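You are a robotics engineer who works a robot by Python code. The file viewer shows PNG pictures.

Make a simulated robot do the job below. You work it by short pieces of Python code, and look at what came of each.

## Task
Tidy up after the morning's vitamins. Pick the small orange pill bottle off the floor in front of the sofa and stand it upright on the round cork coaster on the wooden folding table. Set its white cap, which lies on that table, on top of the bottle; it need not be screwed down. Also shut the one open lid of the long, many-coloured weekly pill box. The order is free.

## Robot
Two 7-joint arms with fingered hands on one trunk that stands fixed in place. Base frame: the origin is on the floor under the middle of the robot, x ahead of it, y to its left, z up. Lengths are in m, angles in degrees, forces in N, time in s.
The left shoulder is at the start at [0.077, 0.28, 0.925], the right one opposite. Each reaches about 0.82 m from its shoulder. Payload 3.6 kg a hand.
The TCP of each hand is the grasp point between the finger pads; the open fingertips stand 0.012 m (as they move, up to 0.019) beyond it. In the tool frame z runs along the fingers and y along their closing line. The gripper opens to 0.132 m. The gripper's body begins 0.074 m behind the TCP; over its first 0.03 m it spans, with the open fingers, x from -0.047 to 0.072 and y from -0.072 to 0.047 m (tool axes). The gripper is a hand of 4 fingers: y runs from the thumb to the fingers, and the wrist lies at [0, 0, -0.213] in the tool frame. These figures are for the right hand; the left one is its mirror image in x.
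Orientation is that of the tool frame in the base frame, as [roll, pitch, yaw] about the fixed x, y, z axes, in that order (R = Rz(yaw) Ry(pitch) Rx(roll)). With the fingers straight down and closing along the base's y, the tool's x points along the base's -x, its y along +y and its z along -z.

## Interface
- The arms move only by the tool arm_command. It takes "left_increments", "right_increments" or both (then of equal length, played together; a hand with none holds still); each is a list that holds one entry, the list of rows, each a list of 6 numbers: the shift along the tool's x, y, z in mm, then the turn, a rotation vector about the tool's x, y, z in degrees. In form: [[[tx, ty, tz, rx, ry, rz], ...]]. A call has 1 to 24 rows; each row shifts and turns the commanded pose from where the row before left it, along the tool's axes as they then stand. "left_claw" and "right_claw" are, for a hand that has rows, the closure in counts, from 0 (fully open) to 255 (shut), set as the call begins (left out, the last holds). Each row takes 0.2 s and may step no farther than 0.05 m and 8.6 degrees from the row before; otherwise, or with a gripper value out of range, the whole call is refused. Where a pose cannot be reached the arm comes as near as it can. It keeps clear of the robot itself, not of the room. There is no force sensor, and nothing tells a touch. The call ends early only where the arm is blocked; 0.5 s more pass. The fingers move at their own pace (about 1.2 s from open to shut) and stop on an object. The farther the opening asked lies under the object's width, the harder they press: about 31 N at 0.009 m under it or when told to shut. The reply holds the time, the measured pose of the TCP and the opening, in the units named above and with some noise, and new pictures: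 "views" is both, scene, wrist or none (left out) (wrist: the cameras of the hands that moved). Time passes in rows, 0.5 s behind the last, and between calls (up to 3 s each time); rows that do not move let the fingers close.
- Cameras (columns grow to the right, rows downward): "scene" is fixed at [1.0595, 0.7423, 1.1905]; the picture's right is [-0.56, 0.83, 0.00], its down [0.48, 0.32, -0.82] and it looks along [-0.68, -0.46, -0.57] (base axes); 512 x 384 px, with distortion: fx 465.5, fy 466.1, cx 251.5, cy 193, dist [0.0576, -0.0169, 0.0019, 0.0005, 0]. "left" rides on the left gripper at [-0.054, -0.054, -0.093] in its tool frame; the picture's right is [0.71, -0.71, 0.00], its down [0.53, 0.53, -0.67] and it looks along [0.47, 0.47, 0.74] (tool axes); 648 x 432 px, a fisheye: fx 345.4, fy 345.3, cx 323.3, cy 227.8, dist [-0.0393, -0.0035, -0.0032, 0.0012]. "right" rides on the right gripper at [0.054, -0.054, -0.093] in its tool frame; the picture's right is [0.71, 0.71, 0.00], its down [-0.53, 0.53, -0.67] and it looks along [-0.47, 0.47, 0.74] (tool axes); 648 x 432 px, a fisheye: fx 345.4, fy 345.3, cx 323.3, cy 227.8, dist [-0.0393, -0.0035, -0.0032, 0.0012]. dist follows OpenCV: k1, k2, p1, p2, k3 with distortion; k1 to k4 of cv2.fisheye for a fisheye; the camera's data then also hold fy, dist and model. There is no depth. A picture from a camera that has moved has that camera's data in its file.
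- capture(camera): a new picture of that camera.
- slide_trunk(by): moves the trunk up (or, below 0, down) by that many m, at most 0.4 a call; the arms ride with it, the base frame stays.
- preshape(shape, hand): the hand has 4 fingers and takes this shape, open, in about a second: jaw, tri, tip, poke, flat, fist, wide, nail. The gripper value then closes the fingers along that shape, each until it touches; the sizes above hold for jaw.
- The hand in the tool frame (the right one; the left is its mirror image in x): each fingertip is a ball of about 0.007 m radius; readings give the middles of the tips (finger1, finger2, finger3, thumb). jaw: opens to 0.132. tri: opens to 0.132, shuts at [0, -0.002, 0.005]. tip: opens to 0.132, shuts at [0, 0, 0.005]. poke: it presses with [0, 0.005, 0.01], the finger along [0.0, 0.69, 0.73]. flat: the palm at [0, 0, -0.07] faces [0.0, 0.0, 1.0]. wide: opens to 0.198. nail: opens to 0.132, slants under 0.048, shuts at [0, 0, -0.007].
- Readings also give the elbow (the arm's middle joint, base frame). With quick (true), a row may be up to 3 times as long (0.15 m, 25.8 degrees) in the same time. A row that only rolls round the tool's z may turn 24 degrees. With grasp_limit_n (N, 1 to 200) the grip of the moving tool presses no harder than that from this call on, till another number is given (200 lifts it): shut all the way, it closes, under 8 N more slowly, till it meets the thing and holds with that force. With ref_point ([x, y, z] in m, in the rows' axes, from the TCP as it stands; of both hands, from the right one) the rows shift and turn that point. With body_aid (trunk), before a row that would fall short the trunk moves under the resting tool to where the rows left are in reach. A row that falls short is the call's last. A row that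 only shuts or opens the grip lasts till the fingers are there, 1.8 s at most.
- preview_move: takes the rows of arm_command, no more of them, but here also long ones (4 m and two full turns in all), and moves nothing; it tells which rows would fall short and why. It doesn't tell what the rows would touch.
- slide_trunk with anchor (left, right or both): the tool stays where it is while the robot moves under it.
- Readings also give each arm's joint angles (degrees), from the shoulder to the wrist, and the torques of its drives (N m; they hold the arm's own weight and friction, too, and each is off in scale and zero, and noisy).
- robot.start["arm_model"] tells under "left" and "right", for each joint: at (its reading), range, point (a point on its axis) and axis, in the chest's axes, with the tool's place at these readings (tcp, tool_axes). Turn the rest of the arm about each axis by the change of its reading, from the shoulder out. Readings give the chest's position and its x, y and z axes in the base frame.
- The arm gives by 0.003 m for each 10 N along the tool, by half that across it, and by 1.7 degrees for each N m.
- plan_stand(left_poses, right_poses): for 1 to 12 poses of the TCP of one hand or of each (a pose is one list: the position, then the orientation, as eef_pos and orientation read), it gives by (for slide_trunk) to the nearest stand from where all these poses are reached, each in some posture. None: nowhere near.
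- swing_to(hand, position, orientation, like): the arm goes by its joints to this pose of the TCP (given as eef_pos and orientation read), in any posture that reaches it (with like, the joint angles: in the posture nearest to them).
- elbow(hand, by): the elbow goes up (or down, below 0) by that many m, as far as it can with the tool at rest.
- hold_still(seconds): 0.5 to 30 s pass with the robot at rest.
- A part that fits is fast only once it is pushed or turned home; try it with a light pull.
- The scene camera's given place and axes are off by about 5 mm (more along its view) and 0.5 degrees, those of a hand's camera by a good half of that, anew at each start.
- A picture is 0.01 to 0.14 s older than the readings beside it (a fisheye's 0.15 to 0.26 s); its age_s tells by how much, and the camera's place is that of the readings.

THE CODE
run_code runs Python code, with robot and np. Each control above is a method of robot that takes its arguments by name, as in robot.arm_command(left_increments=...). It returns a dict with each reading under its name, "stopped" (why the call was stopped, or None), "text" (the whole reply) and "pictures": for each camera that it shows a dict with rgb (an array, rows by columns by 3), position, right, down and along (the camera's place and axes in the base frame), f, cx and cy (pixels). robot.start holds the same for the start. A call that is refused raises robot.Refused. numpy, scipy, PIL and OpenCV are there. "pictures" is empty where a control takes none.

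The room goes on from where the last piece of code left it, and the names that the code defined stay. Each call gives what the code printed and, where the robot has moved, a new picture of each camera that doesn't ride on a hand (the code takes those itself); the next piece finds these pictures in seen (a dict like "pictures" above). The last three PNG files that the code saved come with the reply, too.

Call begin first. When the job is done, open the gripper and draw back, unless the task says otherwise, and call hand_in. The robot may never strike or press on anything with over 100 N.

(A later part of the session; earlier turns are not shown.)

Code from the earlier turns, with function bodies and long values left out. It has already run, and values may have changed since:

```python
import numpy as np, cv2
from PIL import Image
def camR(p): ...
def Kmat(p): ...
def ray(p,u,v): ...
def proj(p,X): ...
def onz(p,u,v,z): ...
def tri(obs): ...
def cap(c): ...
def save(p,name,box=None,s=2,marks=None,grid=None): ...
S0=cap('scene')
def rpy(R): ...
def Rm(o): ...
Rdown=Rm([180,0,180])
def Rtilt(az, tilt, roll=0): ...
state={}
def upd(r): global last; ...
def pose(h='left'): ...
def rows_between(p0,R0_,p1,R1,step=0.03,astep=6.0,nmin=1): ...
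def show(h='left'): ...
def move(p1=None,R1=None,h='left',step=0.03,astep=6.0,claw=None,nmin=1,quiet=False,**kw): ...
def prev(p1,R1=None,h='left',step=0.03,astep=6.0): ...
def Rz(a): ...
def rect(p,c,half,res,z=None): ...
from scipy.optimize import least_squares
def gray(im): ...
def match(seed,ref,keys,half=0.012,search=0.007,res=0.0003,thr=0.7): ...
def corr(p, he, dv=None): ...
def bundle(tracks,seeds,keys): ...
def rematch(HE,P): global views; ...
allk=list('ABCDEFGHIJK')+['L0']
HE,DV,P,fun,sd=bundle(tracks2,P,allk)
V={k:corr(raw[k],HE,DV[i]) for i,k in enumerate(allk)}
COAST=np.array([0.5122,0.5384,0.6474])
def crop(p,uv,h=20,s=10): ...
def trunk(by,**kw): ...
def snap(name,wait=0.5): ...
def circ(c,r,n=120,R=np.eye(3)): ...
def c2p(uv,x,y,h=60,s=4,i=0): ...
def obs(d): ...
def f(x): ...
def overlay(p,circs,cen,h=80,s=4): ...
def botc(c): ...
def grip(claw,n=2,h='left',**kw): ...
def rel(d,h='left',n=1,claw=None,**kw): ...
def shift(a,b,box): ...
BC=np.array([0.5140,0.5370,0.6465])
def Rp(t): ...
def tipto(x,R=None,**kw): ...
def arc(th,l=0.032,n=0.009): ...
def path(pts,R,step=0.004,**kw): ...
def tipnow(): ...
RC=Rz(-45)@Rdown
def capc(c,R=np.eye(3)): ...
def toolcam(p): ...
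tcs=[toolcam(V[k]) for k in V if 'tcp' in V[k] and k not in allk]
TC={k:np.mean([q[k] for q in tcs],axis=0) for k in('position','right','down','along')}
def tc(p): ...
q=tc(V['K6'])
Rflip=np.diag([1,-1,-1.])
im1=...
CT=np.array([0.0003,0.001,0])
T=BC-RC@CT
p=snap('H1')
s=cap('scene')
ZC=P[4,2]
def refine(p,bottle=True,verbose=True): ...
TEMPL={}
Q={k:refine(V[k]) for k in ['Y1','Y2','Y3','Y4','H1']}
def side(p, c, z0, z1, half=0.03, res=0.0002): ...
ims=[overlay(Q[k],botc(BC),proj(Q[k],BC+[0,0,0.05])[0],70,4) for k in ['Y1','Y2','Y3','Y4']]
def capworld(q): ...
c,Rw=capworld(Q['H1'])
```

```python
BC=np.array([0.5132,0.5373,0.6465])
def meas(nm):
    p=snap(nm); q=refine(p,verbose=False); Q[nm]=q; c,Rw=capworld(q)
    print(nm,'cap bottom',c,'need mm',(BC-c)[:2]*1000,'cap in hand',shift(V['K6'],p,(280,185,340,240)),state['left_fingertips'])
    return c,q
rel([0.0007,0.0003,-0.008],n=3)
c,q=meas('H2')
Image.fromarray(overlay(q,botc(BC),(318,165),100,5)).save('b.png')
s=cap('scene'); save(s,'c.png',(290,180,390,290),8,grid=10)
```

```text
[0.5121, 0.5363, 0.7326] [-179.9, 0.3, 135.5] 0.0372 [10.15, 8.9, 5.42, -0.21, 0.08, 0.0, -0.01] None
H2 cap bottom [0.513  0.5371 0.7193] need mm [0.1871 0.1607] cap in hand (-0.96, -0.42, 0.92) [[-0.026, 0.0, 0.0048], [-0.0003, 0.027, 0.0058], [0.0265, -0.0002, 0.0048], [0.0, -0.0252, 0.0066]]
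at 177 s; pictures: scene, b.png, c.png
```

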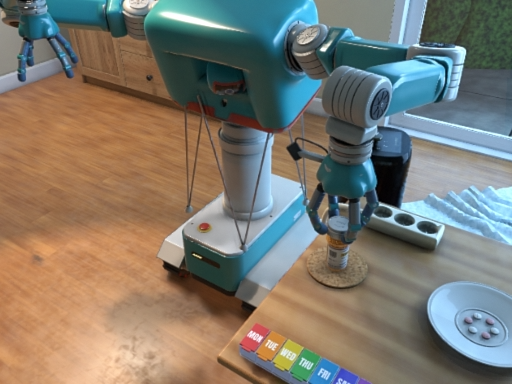

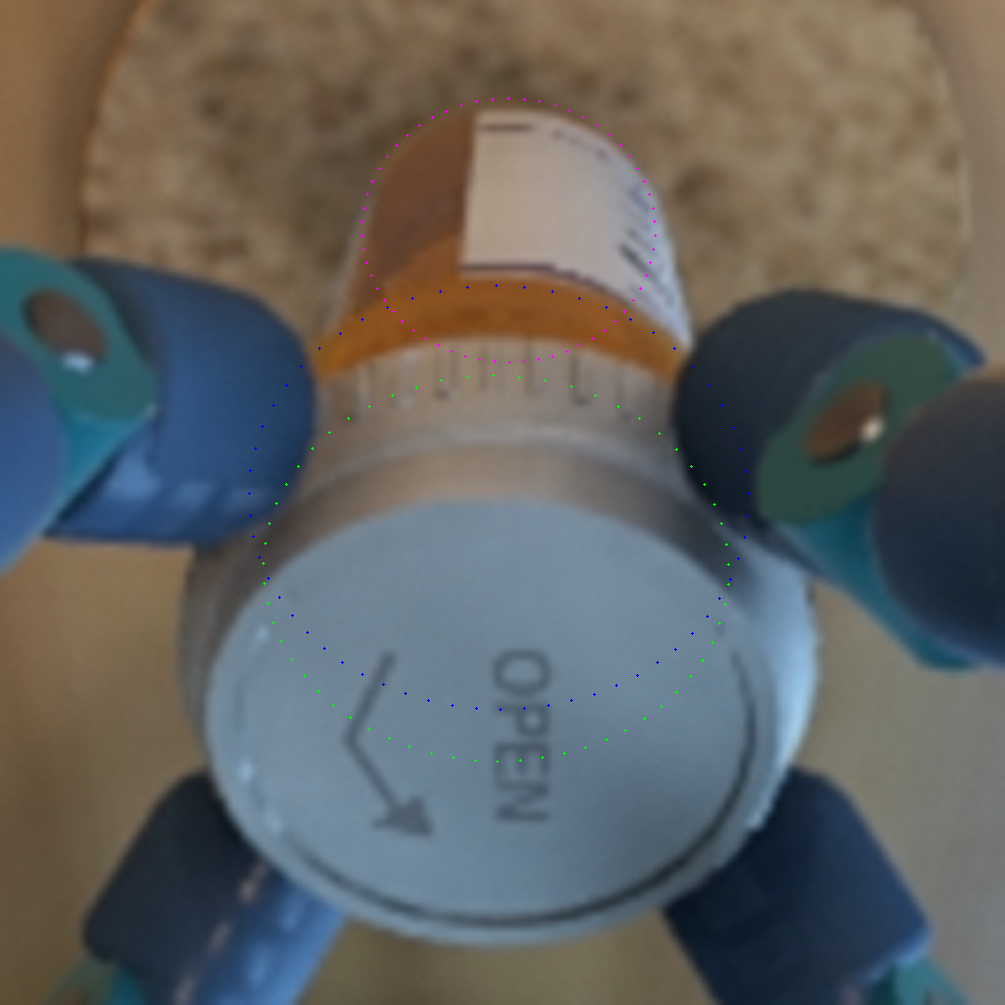

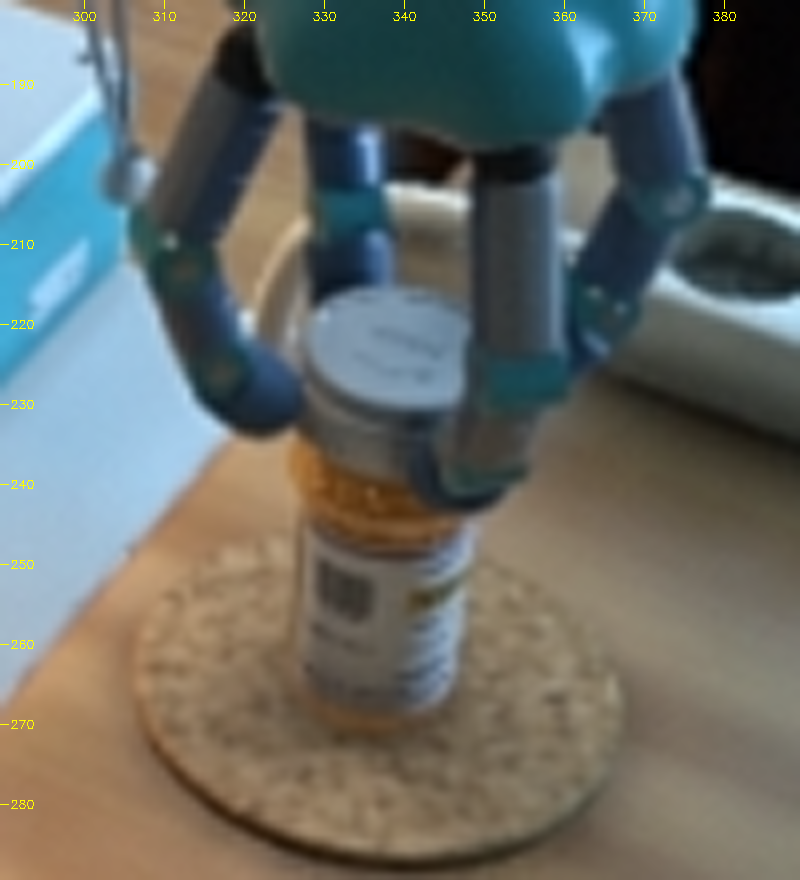

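```python
refc=V['H2']; ims=[]
for i in range(8):
    e=(BC-c)[:2]-np.array([0.0001,-0.0001]); e=np.clip(e*0.5,-0.0005,0.0005)
    rel([e[0],e[1],-0.002])
    c,q=meas(f'I{i}')
    sh=shift(refc,q,(280,185,340,240)); print('    vs H2',sh)
    s=cap('scene'); ims.append(crop(s,(338,243),32,5))
    if sh is None or sh[1]>1.2 or state['left_joint torques'][0]<9.2: break
while len(ims)%4: ims.append(np.zeros_like(ims[0]))
Image.fromarray(np.vstack([np.hstack(ims[i:i+4]) for i in range(0,len(ims),4)])).save('c.png')
Image.fromarray(overlay(q,botc(BC),(318,165),100,5)).save('b.png')
```

```text
[0.5122, 0.5364, 0.7297] [-179.9, 0.3, 135.5] 0.0374 [9.5, 8.57, 5.19, -0.23, 0.04, 0.03, -0.05] None
I0 cap bottom [0.5131 0.5375 0.7172] need mm [ 0.0816 -0.2178] cap in hand (-0.67, -0.19, 0.93) [[-0.026, 0.0, 0.0048], [-0.0003, 0.027, 0.0058], [0.0265, -0.0002, 0.0048], [0.0, -0.0252, 0.0066]]
    vs H2 (0.24, 0.21, 0.98)
[0.5134, 0.5368, 0.7282] [-179.9, 0.3, 135.5] 0.0374 [9.71, 8.47, 5.38, -0.28, 0.0, 0.08, -0.05] None
I1 cap bottom [0.5133 0.5379 0.7148] need mm [-0.0844 -0.5883] cap in hand (-0.59, -0.12, 0.93) [[-0.026, 0.0, 0.0048], [-0.0008, 0.0265, 0.0057], [0.0265, -0.0002, 0.0048], [0.0, -0.0252, 0.0066]]
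    vs H2 (0.32, 0.29, 0.97)
[0.5137, 0.5358, 0.7257] [-179.9, 0.3, 135.5] 0.0374 [9.29, 9.11, 5.48, -0.35, 0.05, -0.03, -0.01] None
I2 cap bottom [0.5131 0.5373 0.7132] need mm [0.0877 0.0385] cap in hand (-0.59, -0.11, 0.93) [[-0.026, 0.0, 0.0048], [-0.0008, 0.0265, 0.0057], [0.0265, -0.0002, 0.0048], [0.0, -0.0252, 0.0066]]
    vs H2 (0.32, 0.29, 0.97)
[0.5123, 0.5363, 0.723] [-179.9, 0.3, 135.5] 0.0376 [9.36, 7.99, 5.45, -0.52, -0.05, -0.05, -0.06] None
I3 cap bottom [0.5134 0.5377 0.7105] need mm [-0.1662 -0.3928] cap in hand (-0.64, -0.07, 0.93) [[-0.026, 0.0, 0.0048], [-0.0008, 0.0265, 0.0057], [0.0265, -0.0002, 0.0048], [0.0, -0.0252, 0.0066]]
    vs H2 (0.25, 0.36, 0.97)
[0.5113, 0.5362, 0.7223] [-179.9, 0.3, 135.5] 0.0376 [9.31, 8.84, 5.43, -0.09, 0.06, -0.04, -0.03] None
I4 cap bottom [0.5131 0.5371 0.7088] need mm [0.109  0.2164] cap in hand (-0.97, 0.23, 0.93) [[-0.026, 0.0, 0.0048], [-0.0008, 0.0265, 0.0057], [0.0265, -0.0002, 0.0048], [-0.0007, -0.0254, 0.0047]]
    vs H2 (0.05, 0.77, 0.98)
[0.5132, 0.5355, 0.7202] [-179.9, 0.3, 135.5] 0.0387 [9.25, 8.16, 5.15, -0.53, -0.07, 0.01, -0.07] None
I5 cap bottom [0.5131 0.5376 0.7074] need mm [ 0.0622 -0.258 ] cap in hand (-1.15, 0.2, 0.92) [[-0.026, 0.0, 0.0048], [-0.0002, 0.0269, 0.0062], [0.0265, -0.0002, 0.0048], [-0.0007, -0.0254, 0.0047]]
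    vs H2 (-0.11, 0.72, 0.97)
at 185 s; pictures: scene, c.png, b.png
```

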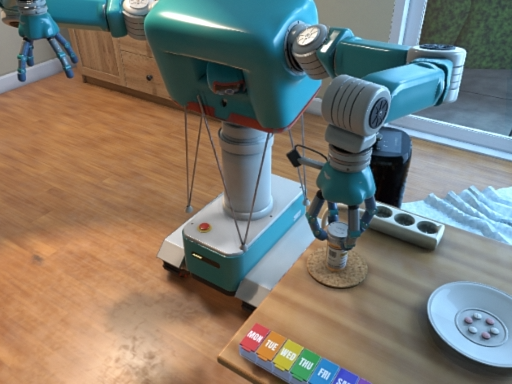

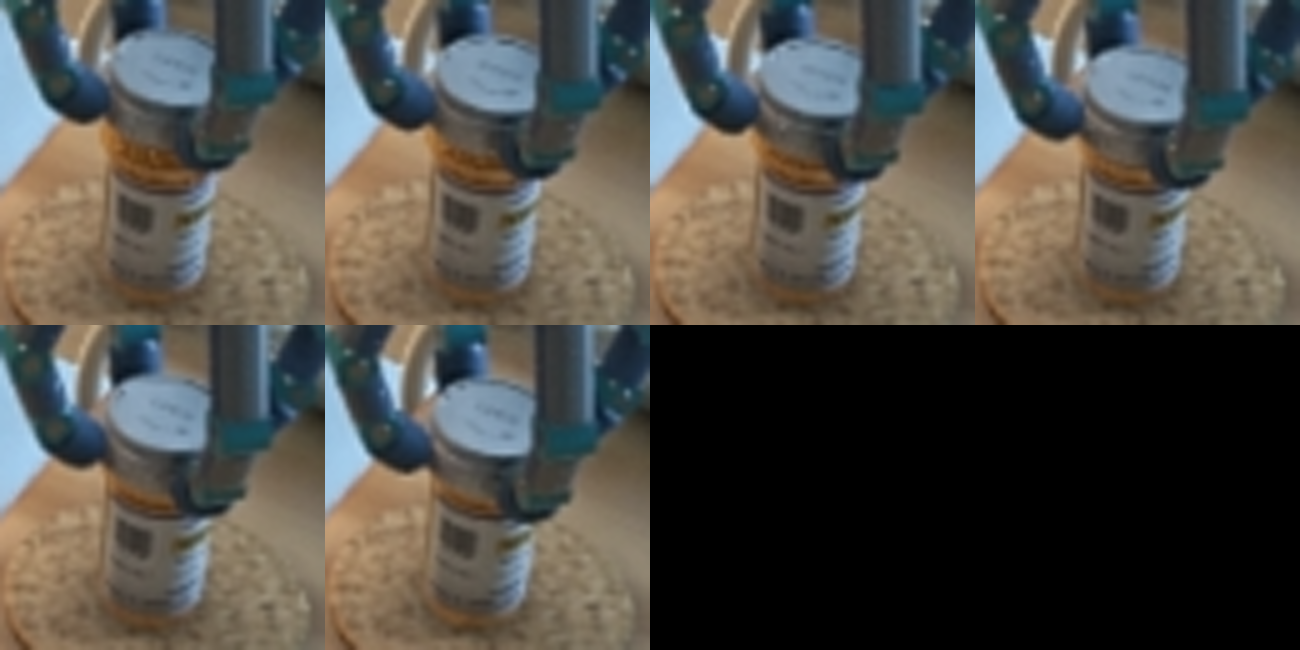

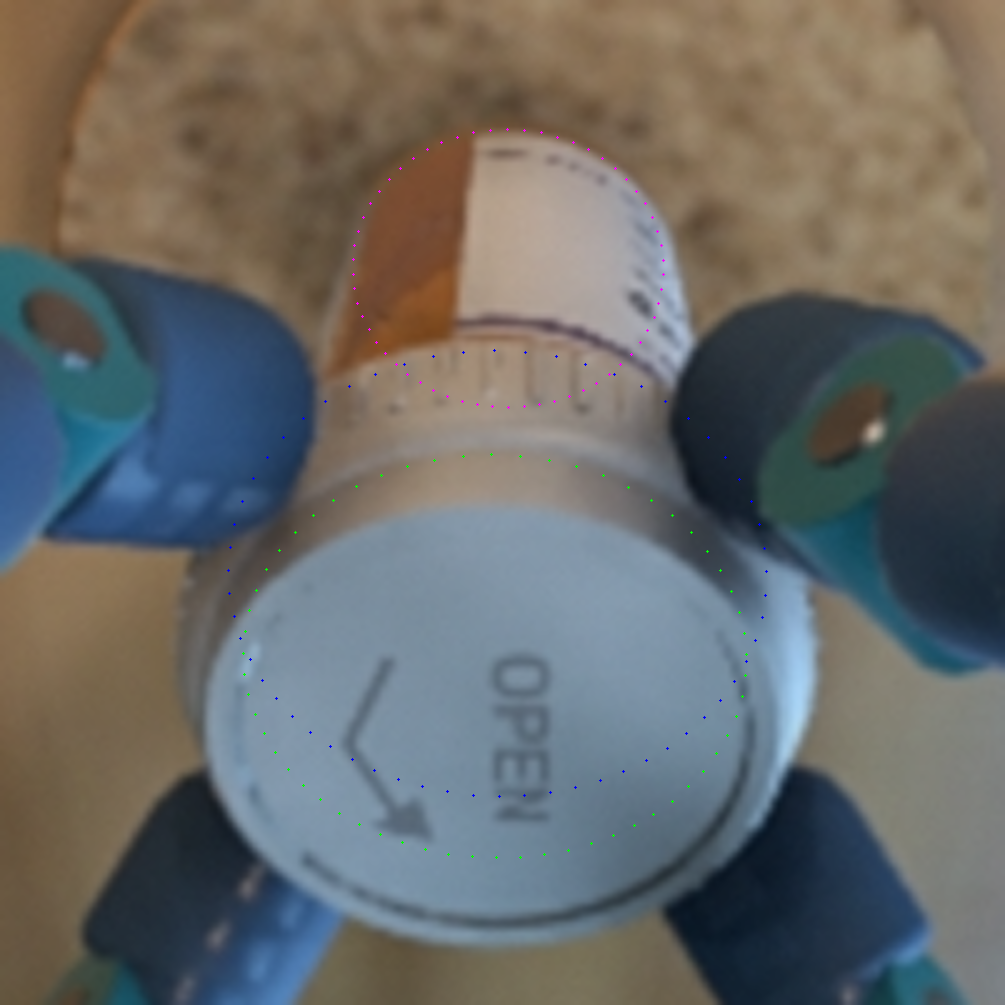

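```python
refc=V['I5']; ims=[]
for i in range(6):
    rel([0,0,-0.001]); t1=state['left_joint torques'][0]
    c,q=meas(f'J{i}'); t2=state['left_joint torques'][0]
    sh=shift(refc,q,(280,185,340,240)); print('    vs I5',sh,t1,t2)
    s=cap('scene'); ims.append(crop(s,(338,243),32,5))
    if sh is None or sh[1]>1.2 or (t1+t2)/2<8.5: break
while len(ims)%4: ims.append(np.zeros_like(ims[0]))
Image.fromarray(np.vstack([np.hstack(ims[i:i+4]) for i in range(0,len(ims),4)])).save('c.png')
Image.fromarray(overlay(q,botc(BC),(318,165),100,5)).save('b.png')
```

```text
[0.513, 0.5353, 0.7199] [-179.9, 0.4, 135.4] 0.0375 [8.16, 8.5, 4.61, -0.05, 0.02, 0.12, 0.0] None
J0 cap bottom [0.5127 0.5372 0.7071] need mm [0.5135 0.0607] cap in hand (-0.73, 0.3, 0.91) [[-0.026, 0.0, 0.0048], [-0.0002, 0.0269, 0.0062], [0.0265, -0.0002, 0.0048], [-0.0007, -0.0254, 0.0047]]
    vs I5 (0.38, 0.08, 0.98) 8.16 8.19
at 186 s; pictures: scene, c.png, b.png
```

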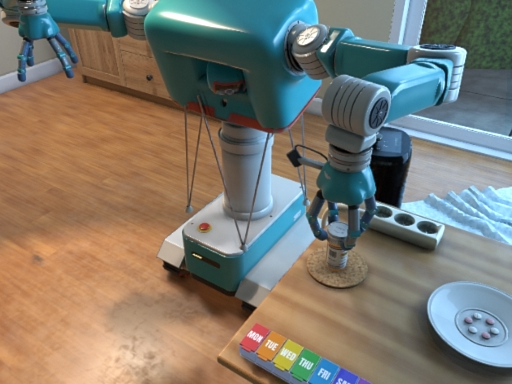

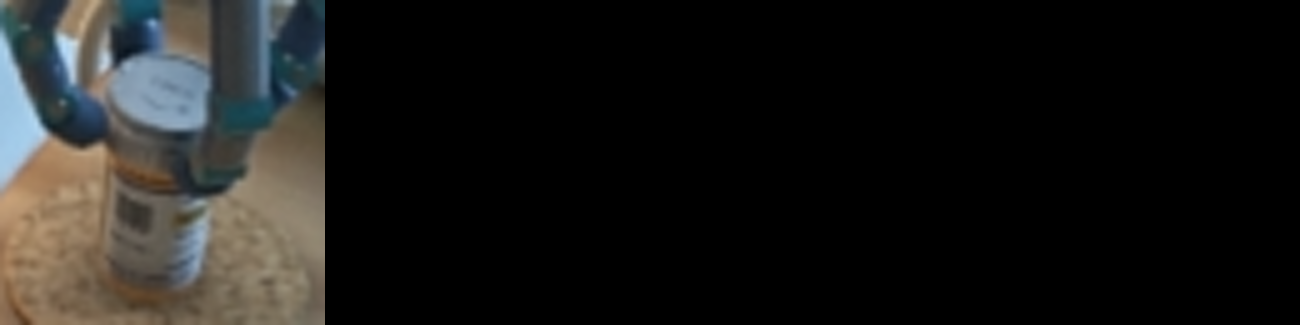

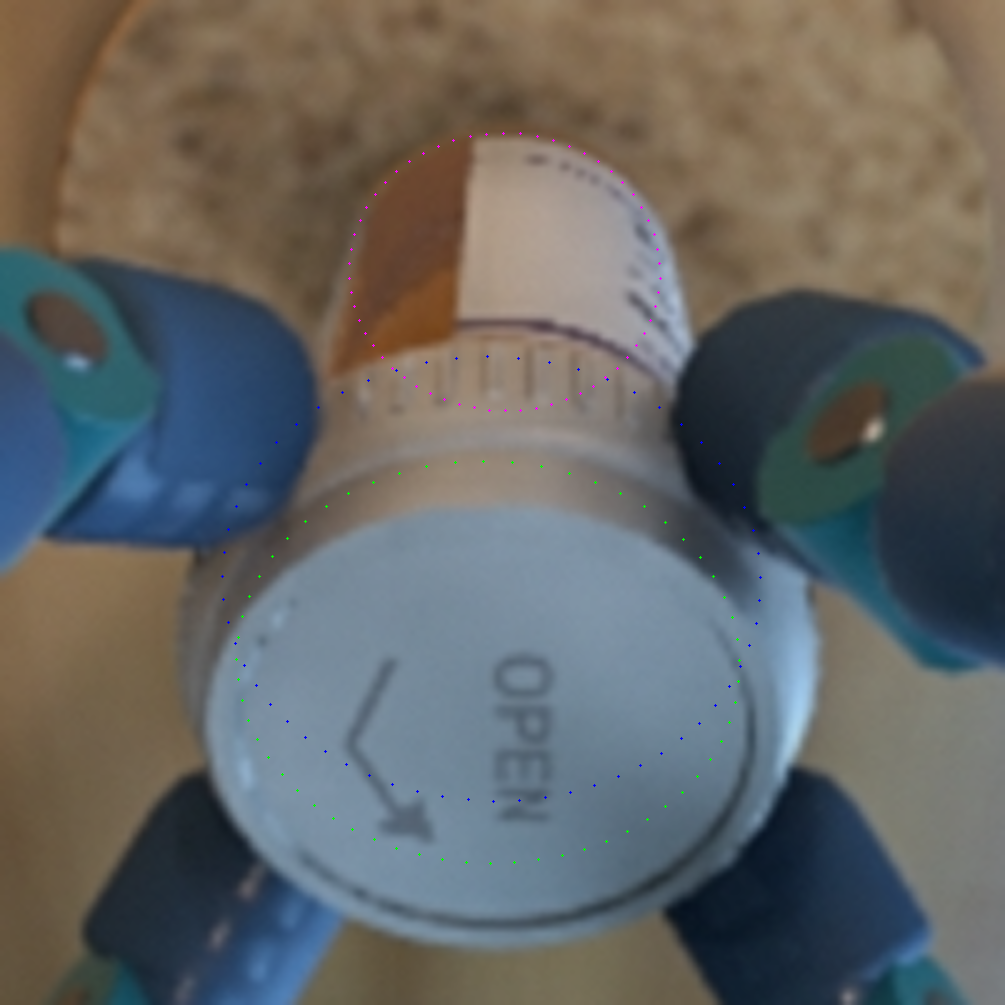

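```python
grip(150,n=4)
grip(90,n=3)
p=snap('F1'); save(p,'a.png',grid=50)
s=cap('scene'); save(s,'c.png',(290,180,390,290),8,grid=10)
```

```text
t 187.7 left [0.5127, 0.5359, 0.7192] [-179.8, 0.3, 135.4] w 0.054 q [73.5, 91.1, -46.3, 81.5, -83.6, 97.9, -123.7] elb [0.2233, 0.5598, 0.8936] stopped None
[[-0.034, 0.0, 0.0054], [0.0, 0.0341, 0.005], [0.0338, 0.0001, 0.0048], [-0.0007, -0.0343, 0.0052]]
t 188.9 left [0.5127, 0.536, 0.7191] [-179.8, 0.3, 135.4] w 0.085 q [73.5, 91.1, -46.3, 81.5, -83.6, 97.9, -123.7] elb [0.2233, 0.5598, 0.8936] stopped None
[[-0.0488, -0.0002, 0.0046], [0.0, 0.0484, 0.0046], [0.049, 0.0, 0.0054], [0.0, -0.0488, 0.0049]]
at 189 s; pictures: scene, a.png, c.png
```

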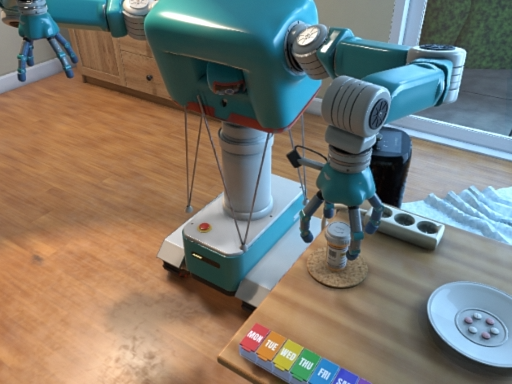

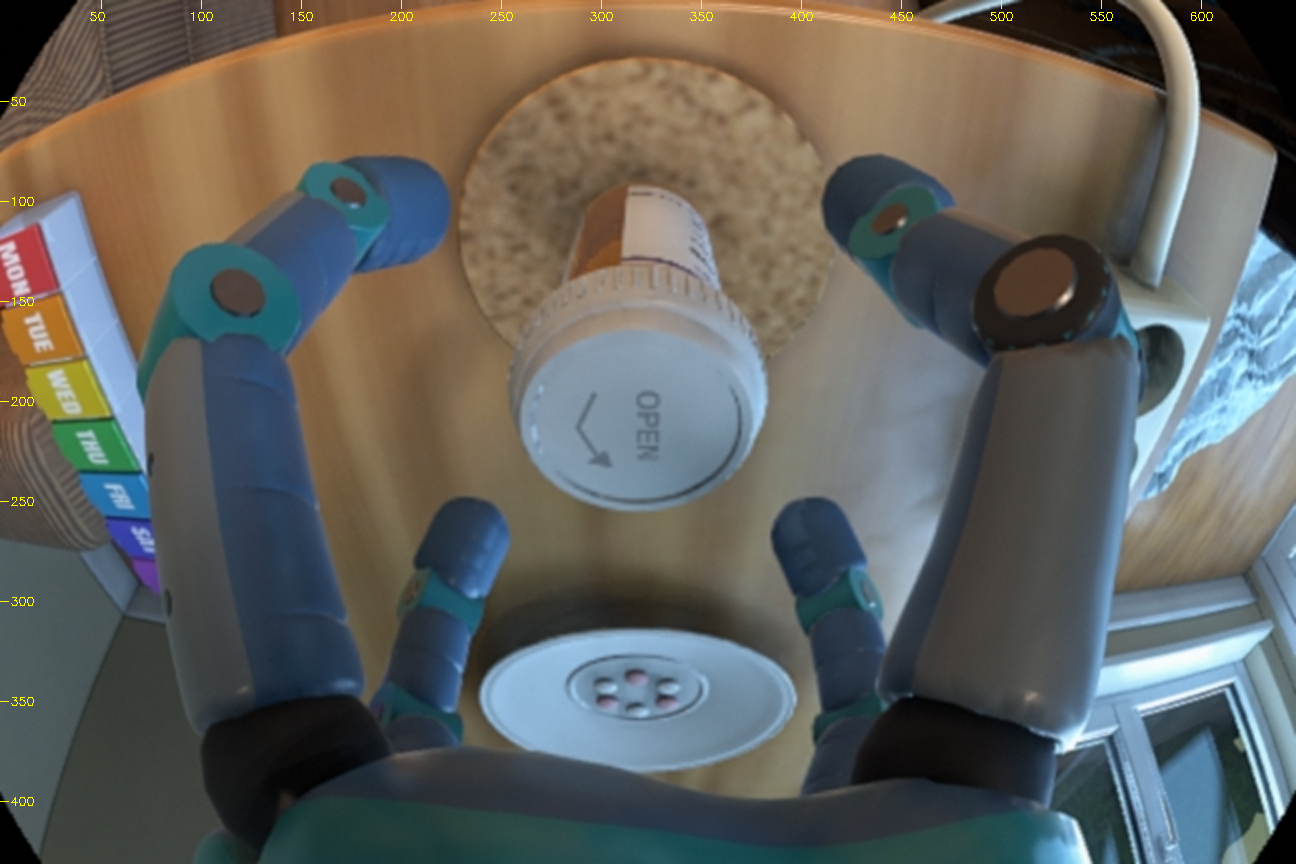

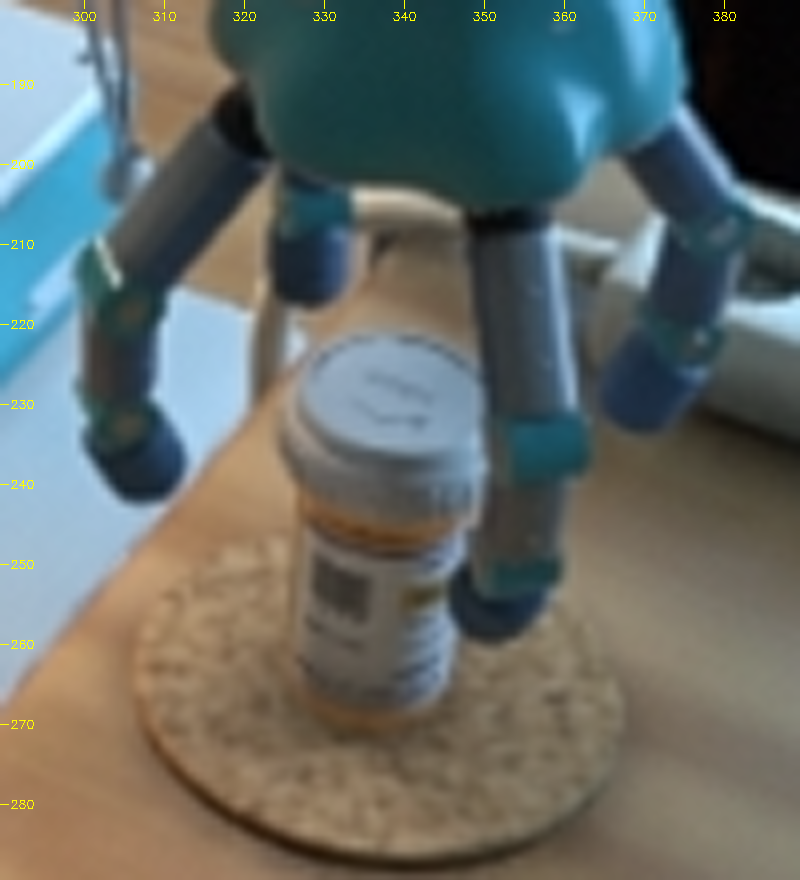

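```python
rel([0,0,0.075],n=7)
grip(0,n=3,grasp_limit_n=200)
R=Rtilt(90,30,45)
r=prev([0.535,0.44,0.79],R)
if 'every row is in reach' in r:
    move([0.535,0.44,0.79],R,step=0.02)
    move([0.535,0.44,0.745],R,step=0.015)
p=snap('F2'); save(p,'a.png',grid=50)
s=cap('scene'); save(s,'c.png',(225,200,400,384),5,grid=10)
```

```text
[0.5124, 0.5357, 0.7943] [-179.8, 0.3, 135.4] 0.085 [9.9, 6.98, 5.18, -0.02, -0.01, 0.03, -0.03] None
t 192.6 left [0.5124, 0.5359, 0.794] [-179.8, 0.3, 135.4] w 0.1315 q [83.6, 89.6, -44.1, 75.9, -85.3, 109.9, -125.1] elb [0.2404, 0.5524, 0.9079] stopped None
[[-0.0727, 0.0, 0.0045], [0.0002, 0.0719, 0.0046], [0.0729, 0.0003, 0.0051], [0.0003, -0.073, 0.0048]]
every row is in reach
left fingertips at the last pose, as now bent (base frame): [[0.587, 0.398, 0.759], [0.587, 0.487, 0.811], [0.484, 0.488, 0.811], [0.484, 0.399, 0.759]]
t 194.9 left [0.5343, 0.4405, 0.7897] [157.7, -20.5, 139.0] w 0.1315 q [110.1, 78.7, -76.3, 95.2, -98.2, 114.6, -99.7] elb [0.3017, 0.5046, 0.9374] stopped None
t 196.1 left [0.5338, 0.4412, 0.7441] [157.6, -21.1, 139.1] w 0.1315 q [112.3, 79.0, -87.0, 97.7, -97.0, 106.6, -96.1] elb [0.3003, 0.5073, 0.9394] stopped None
at 197 s; pictures: scene, a.png, c.png
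```

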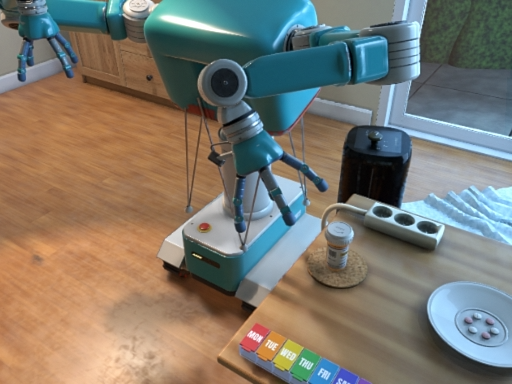

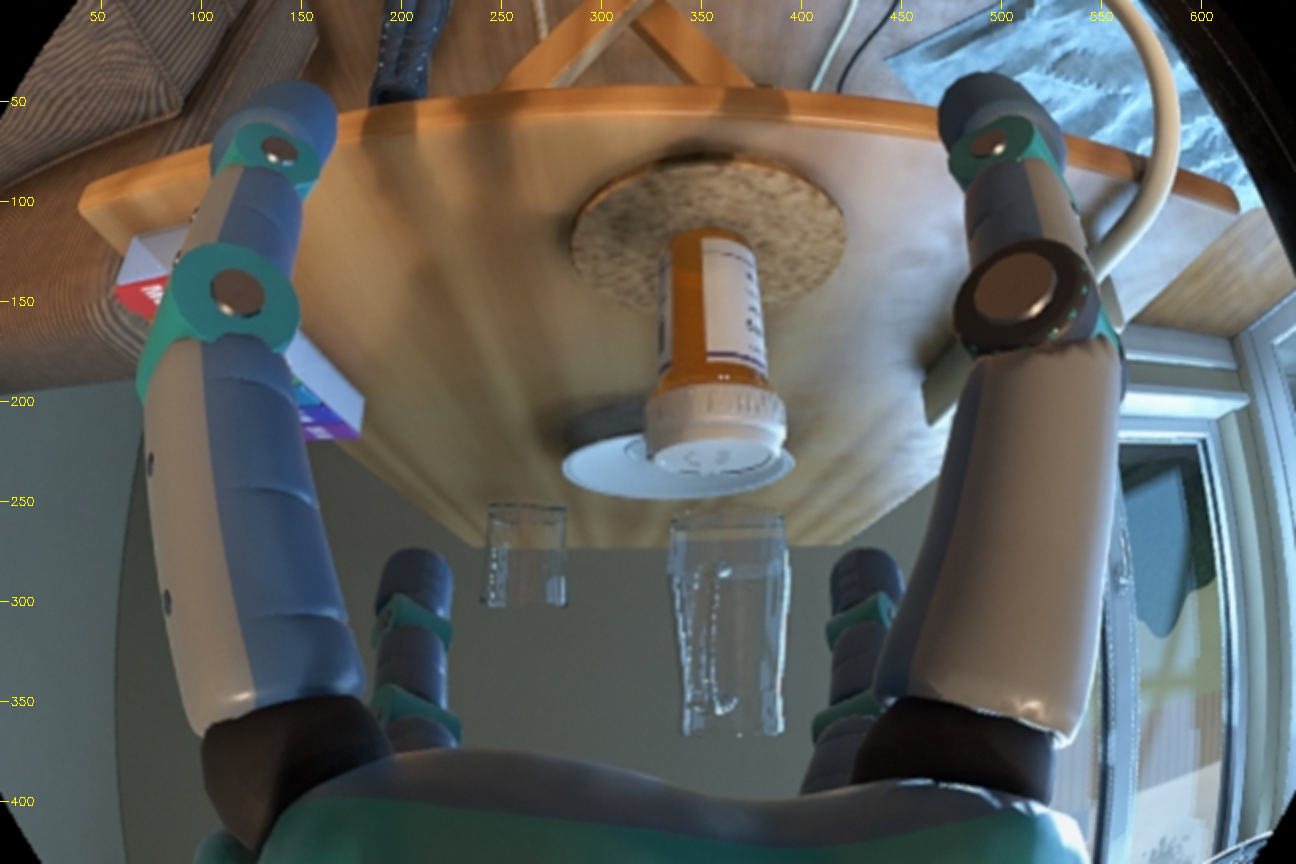

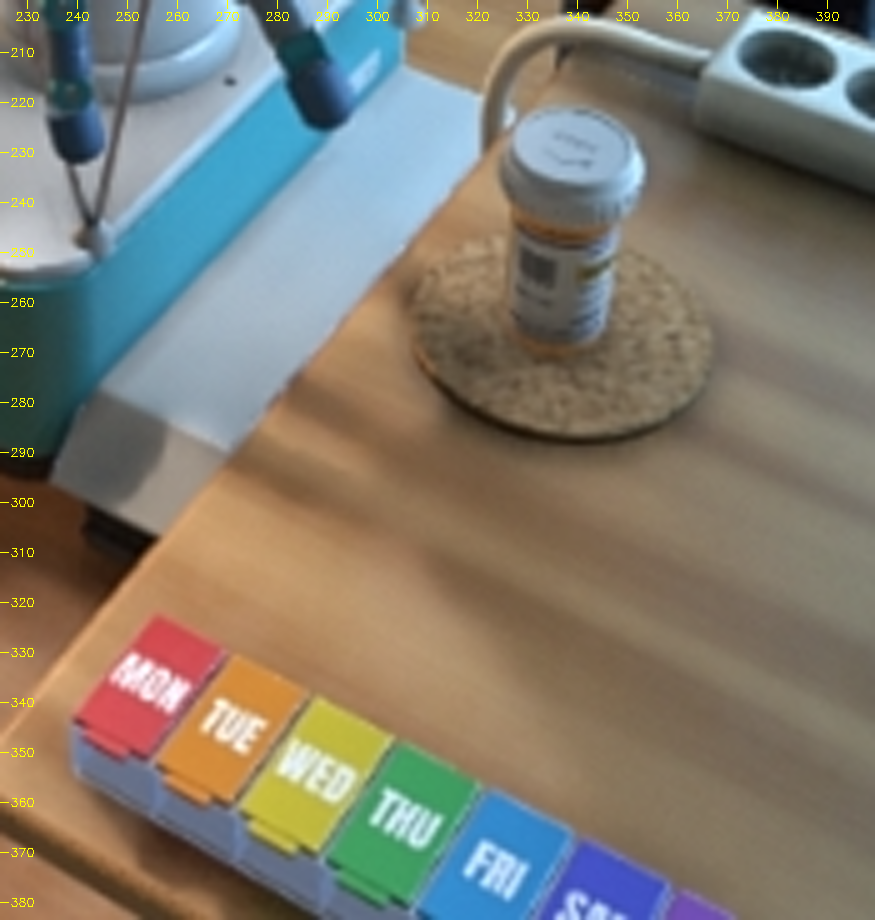

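```python
pp=[0.62,0.40,0.745]
r=prev(pp,R)
if 'every row is in reach' in r:
    move(pp,R,step=0.02); p=snap('F3')
    Image.fromarray(crop(p,proj(p,[0.718,0.53,0.66])[0],60,7)[::-1,::-1]).save('b.png')
move([0.55,0.36,0.82],Rdown,step=0.02)
r=trunk(0.08)
move([0.42,0.30,0.90],Rdown)
upd(robot.hold_still(seconds=3))
s=cap('scene')
Image.fromarray(np.hstack([S0['rgb'],s['rgb']])).resize((1536,576),Image.LANCZOS).save('a.png')
```

```text
every row is in reach
left fingertips at the last pose, as now bent (base frame): [[0.674, 0.357, 0.716], [0.673, 0.446, 0.767], [0.571, 0.446, 0.767], [0.571, 0.357, 0.716]]
t 198.0 left [0.6223, 0.3998, 0.7456] [158.0, -20.9, 139.0] w 0.1315 q [111.3, 60.1, -86.9, 71.0, -99.9, 104.9, -104.2] elb [0.3698, 0.4291, 0.9334] stopped None
t 200.7 left [0.5513, 0.3585, 0.8188] [-179.9, 0.0, -179.9] w 0.1315 q [116.9, 77.3, -78.8, 84.1, -72.0, 102.2, -55.7] elb [0.3035, 0.4933, 0.9639] stopped None
t 202.2 left [0.5491, 0.3599, 0.8977] [180.0, -0.5, -180.0] w 0.1315 q [97.3, 68.4, -57.3, 77.1, -83.1, 111.0, -57.0] elb [0.3099, 0.4816, 1.0088] stopped None
t 202.2 right [0.4191, -0.2808, 0.8804] [-179.8, -0.3, -179.9] w 0.1315 q [82.9, 70.4, -36.1, 114.5, 106.2, -115.3, -23.1] elb [0.2924, -0.5082, 0.9655] stopped None
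[0.04, 0.0002, 0.9242] [[0.9823, 0.0, -0.1872], [0.0, 1.0, 0.0], [0.1872, 0.0, 0.9823]] [-0.2, 0.476]
t 203.7 left [0.42, 0.2992, 0.901] [179.8, 0.3, 180.0] w 0.1315 q [101.9, 82.1, -59.6, 113.2, -66.3, 104.2, -31.2] elb [0.2527, 0.5226, 1.0309] stopped None
at 207 s; pictures: scene, b.png, a.png
```

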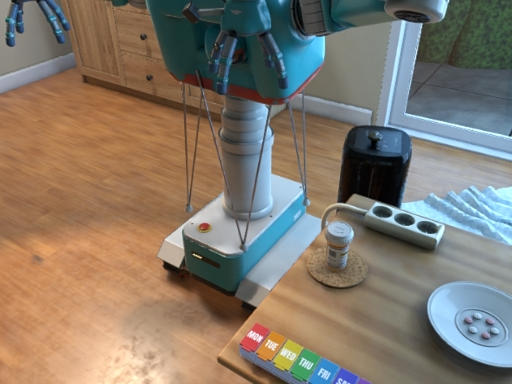

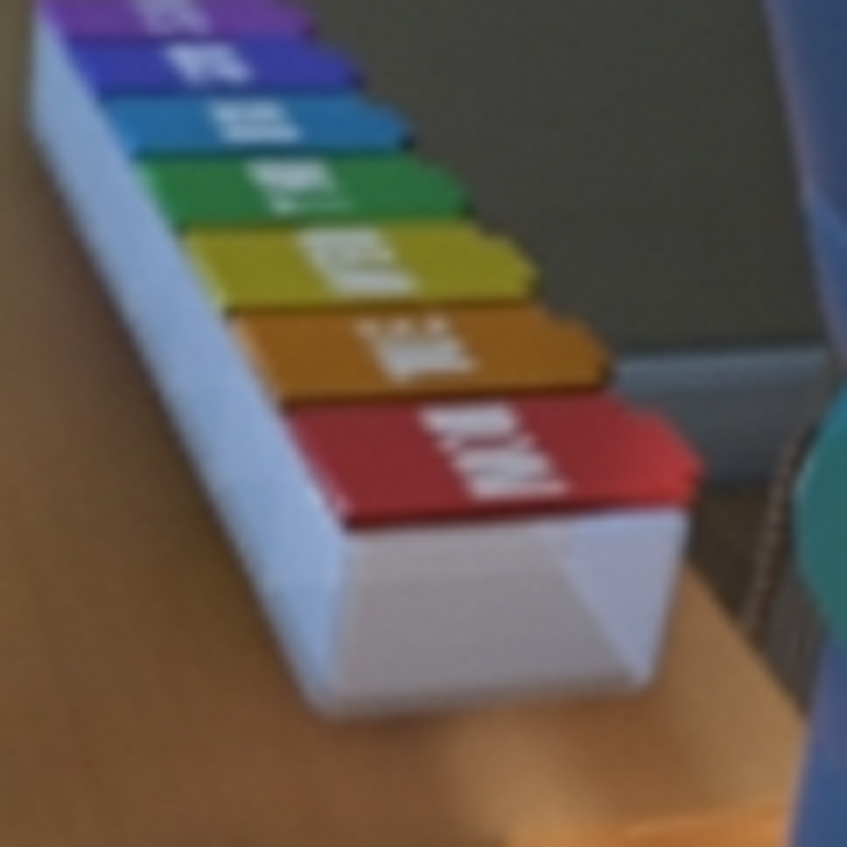

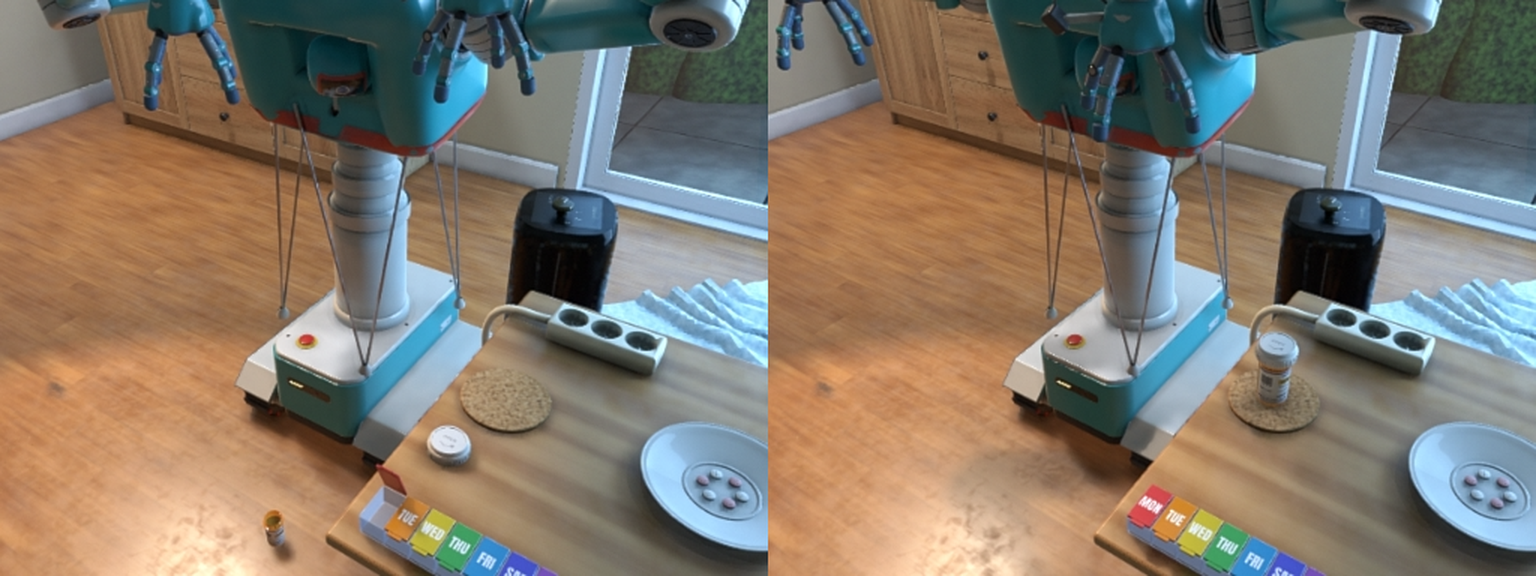

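Request:
hand_in()

```text
Handed in.
```

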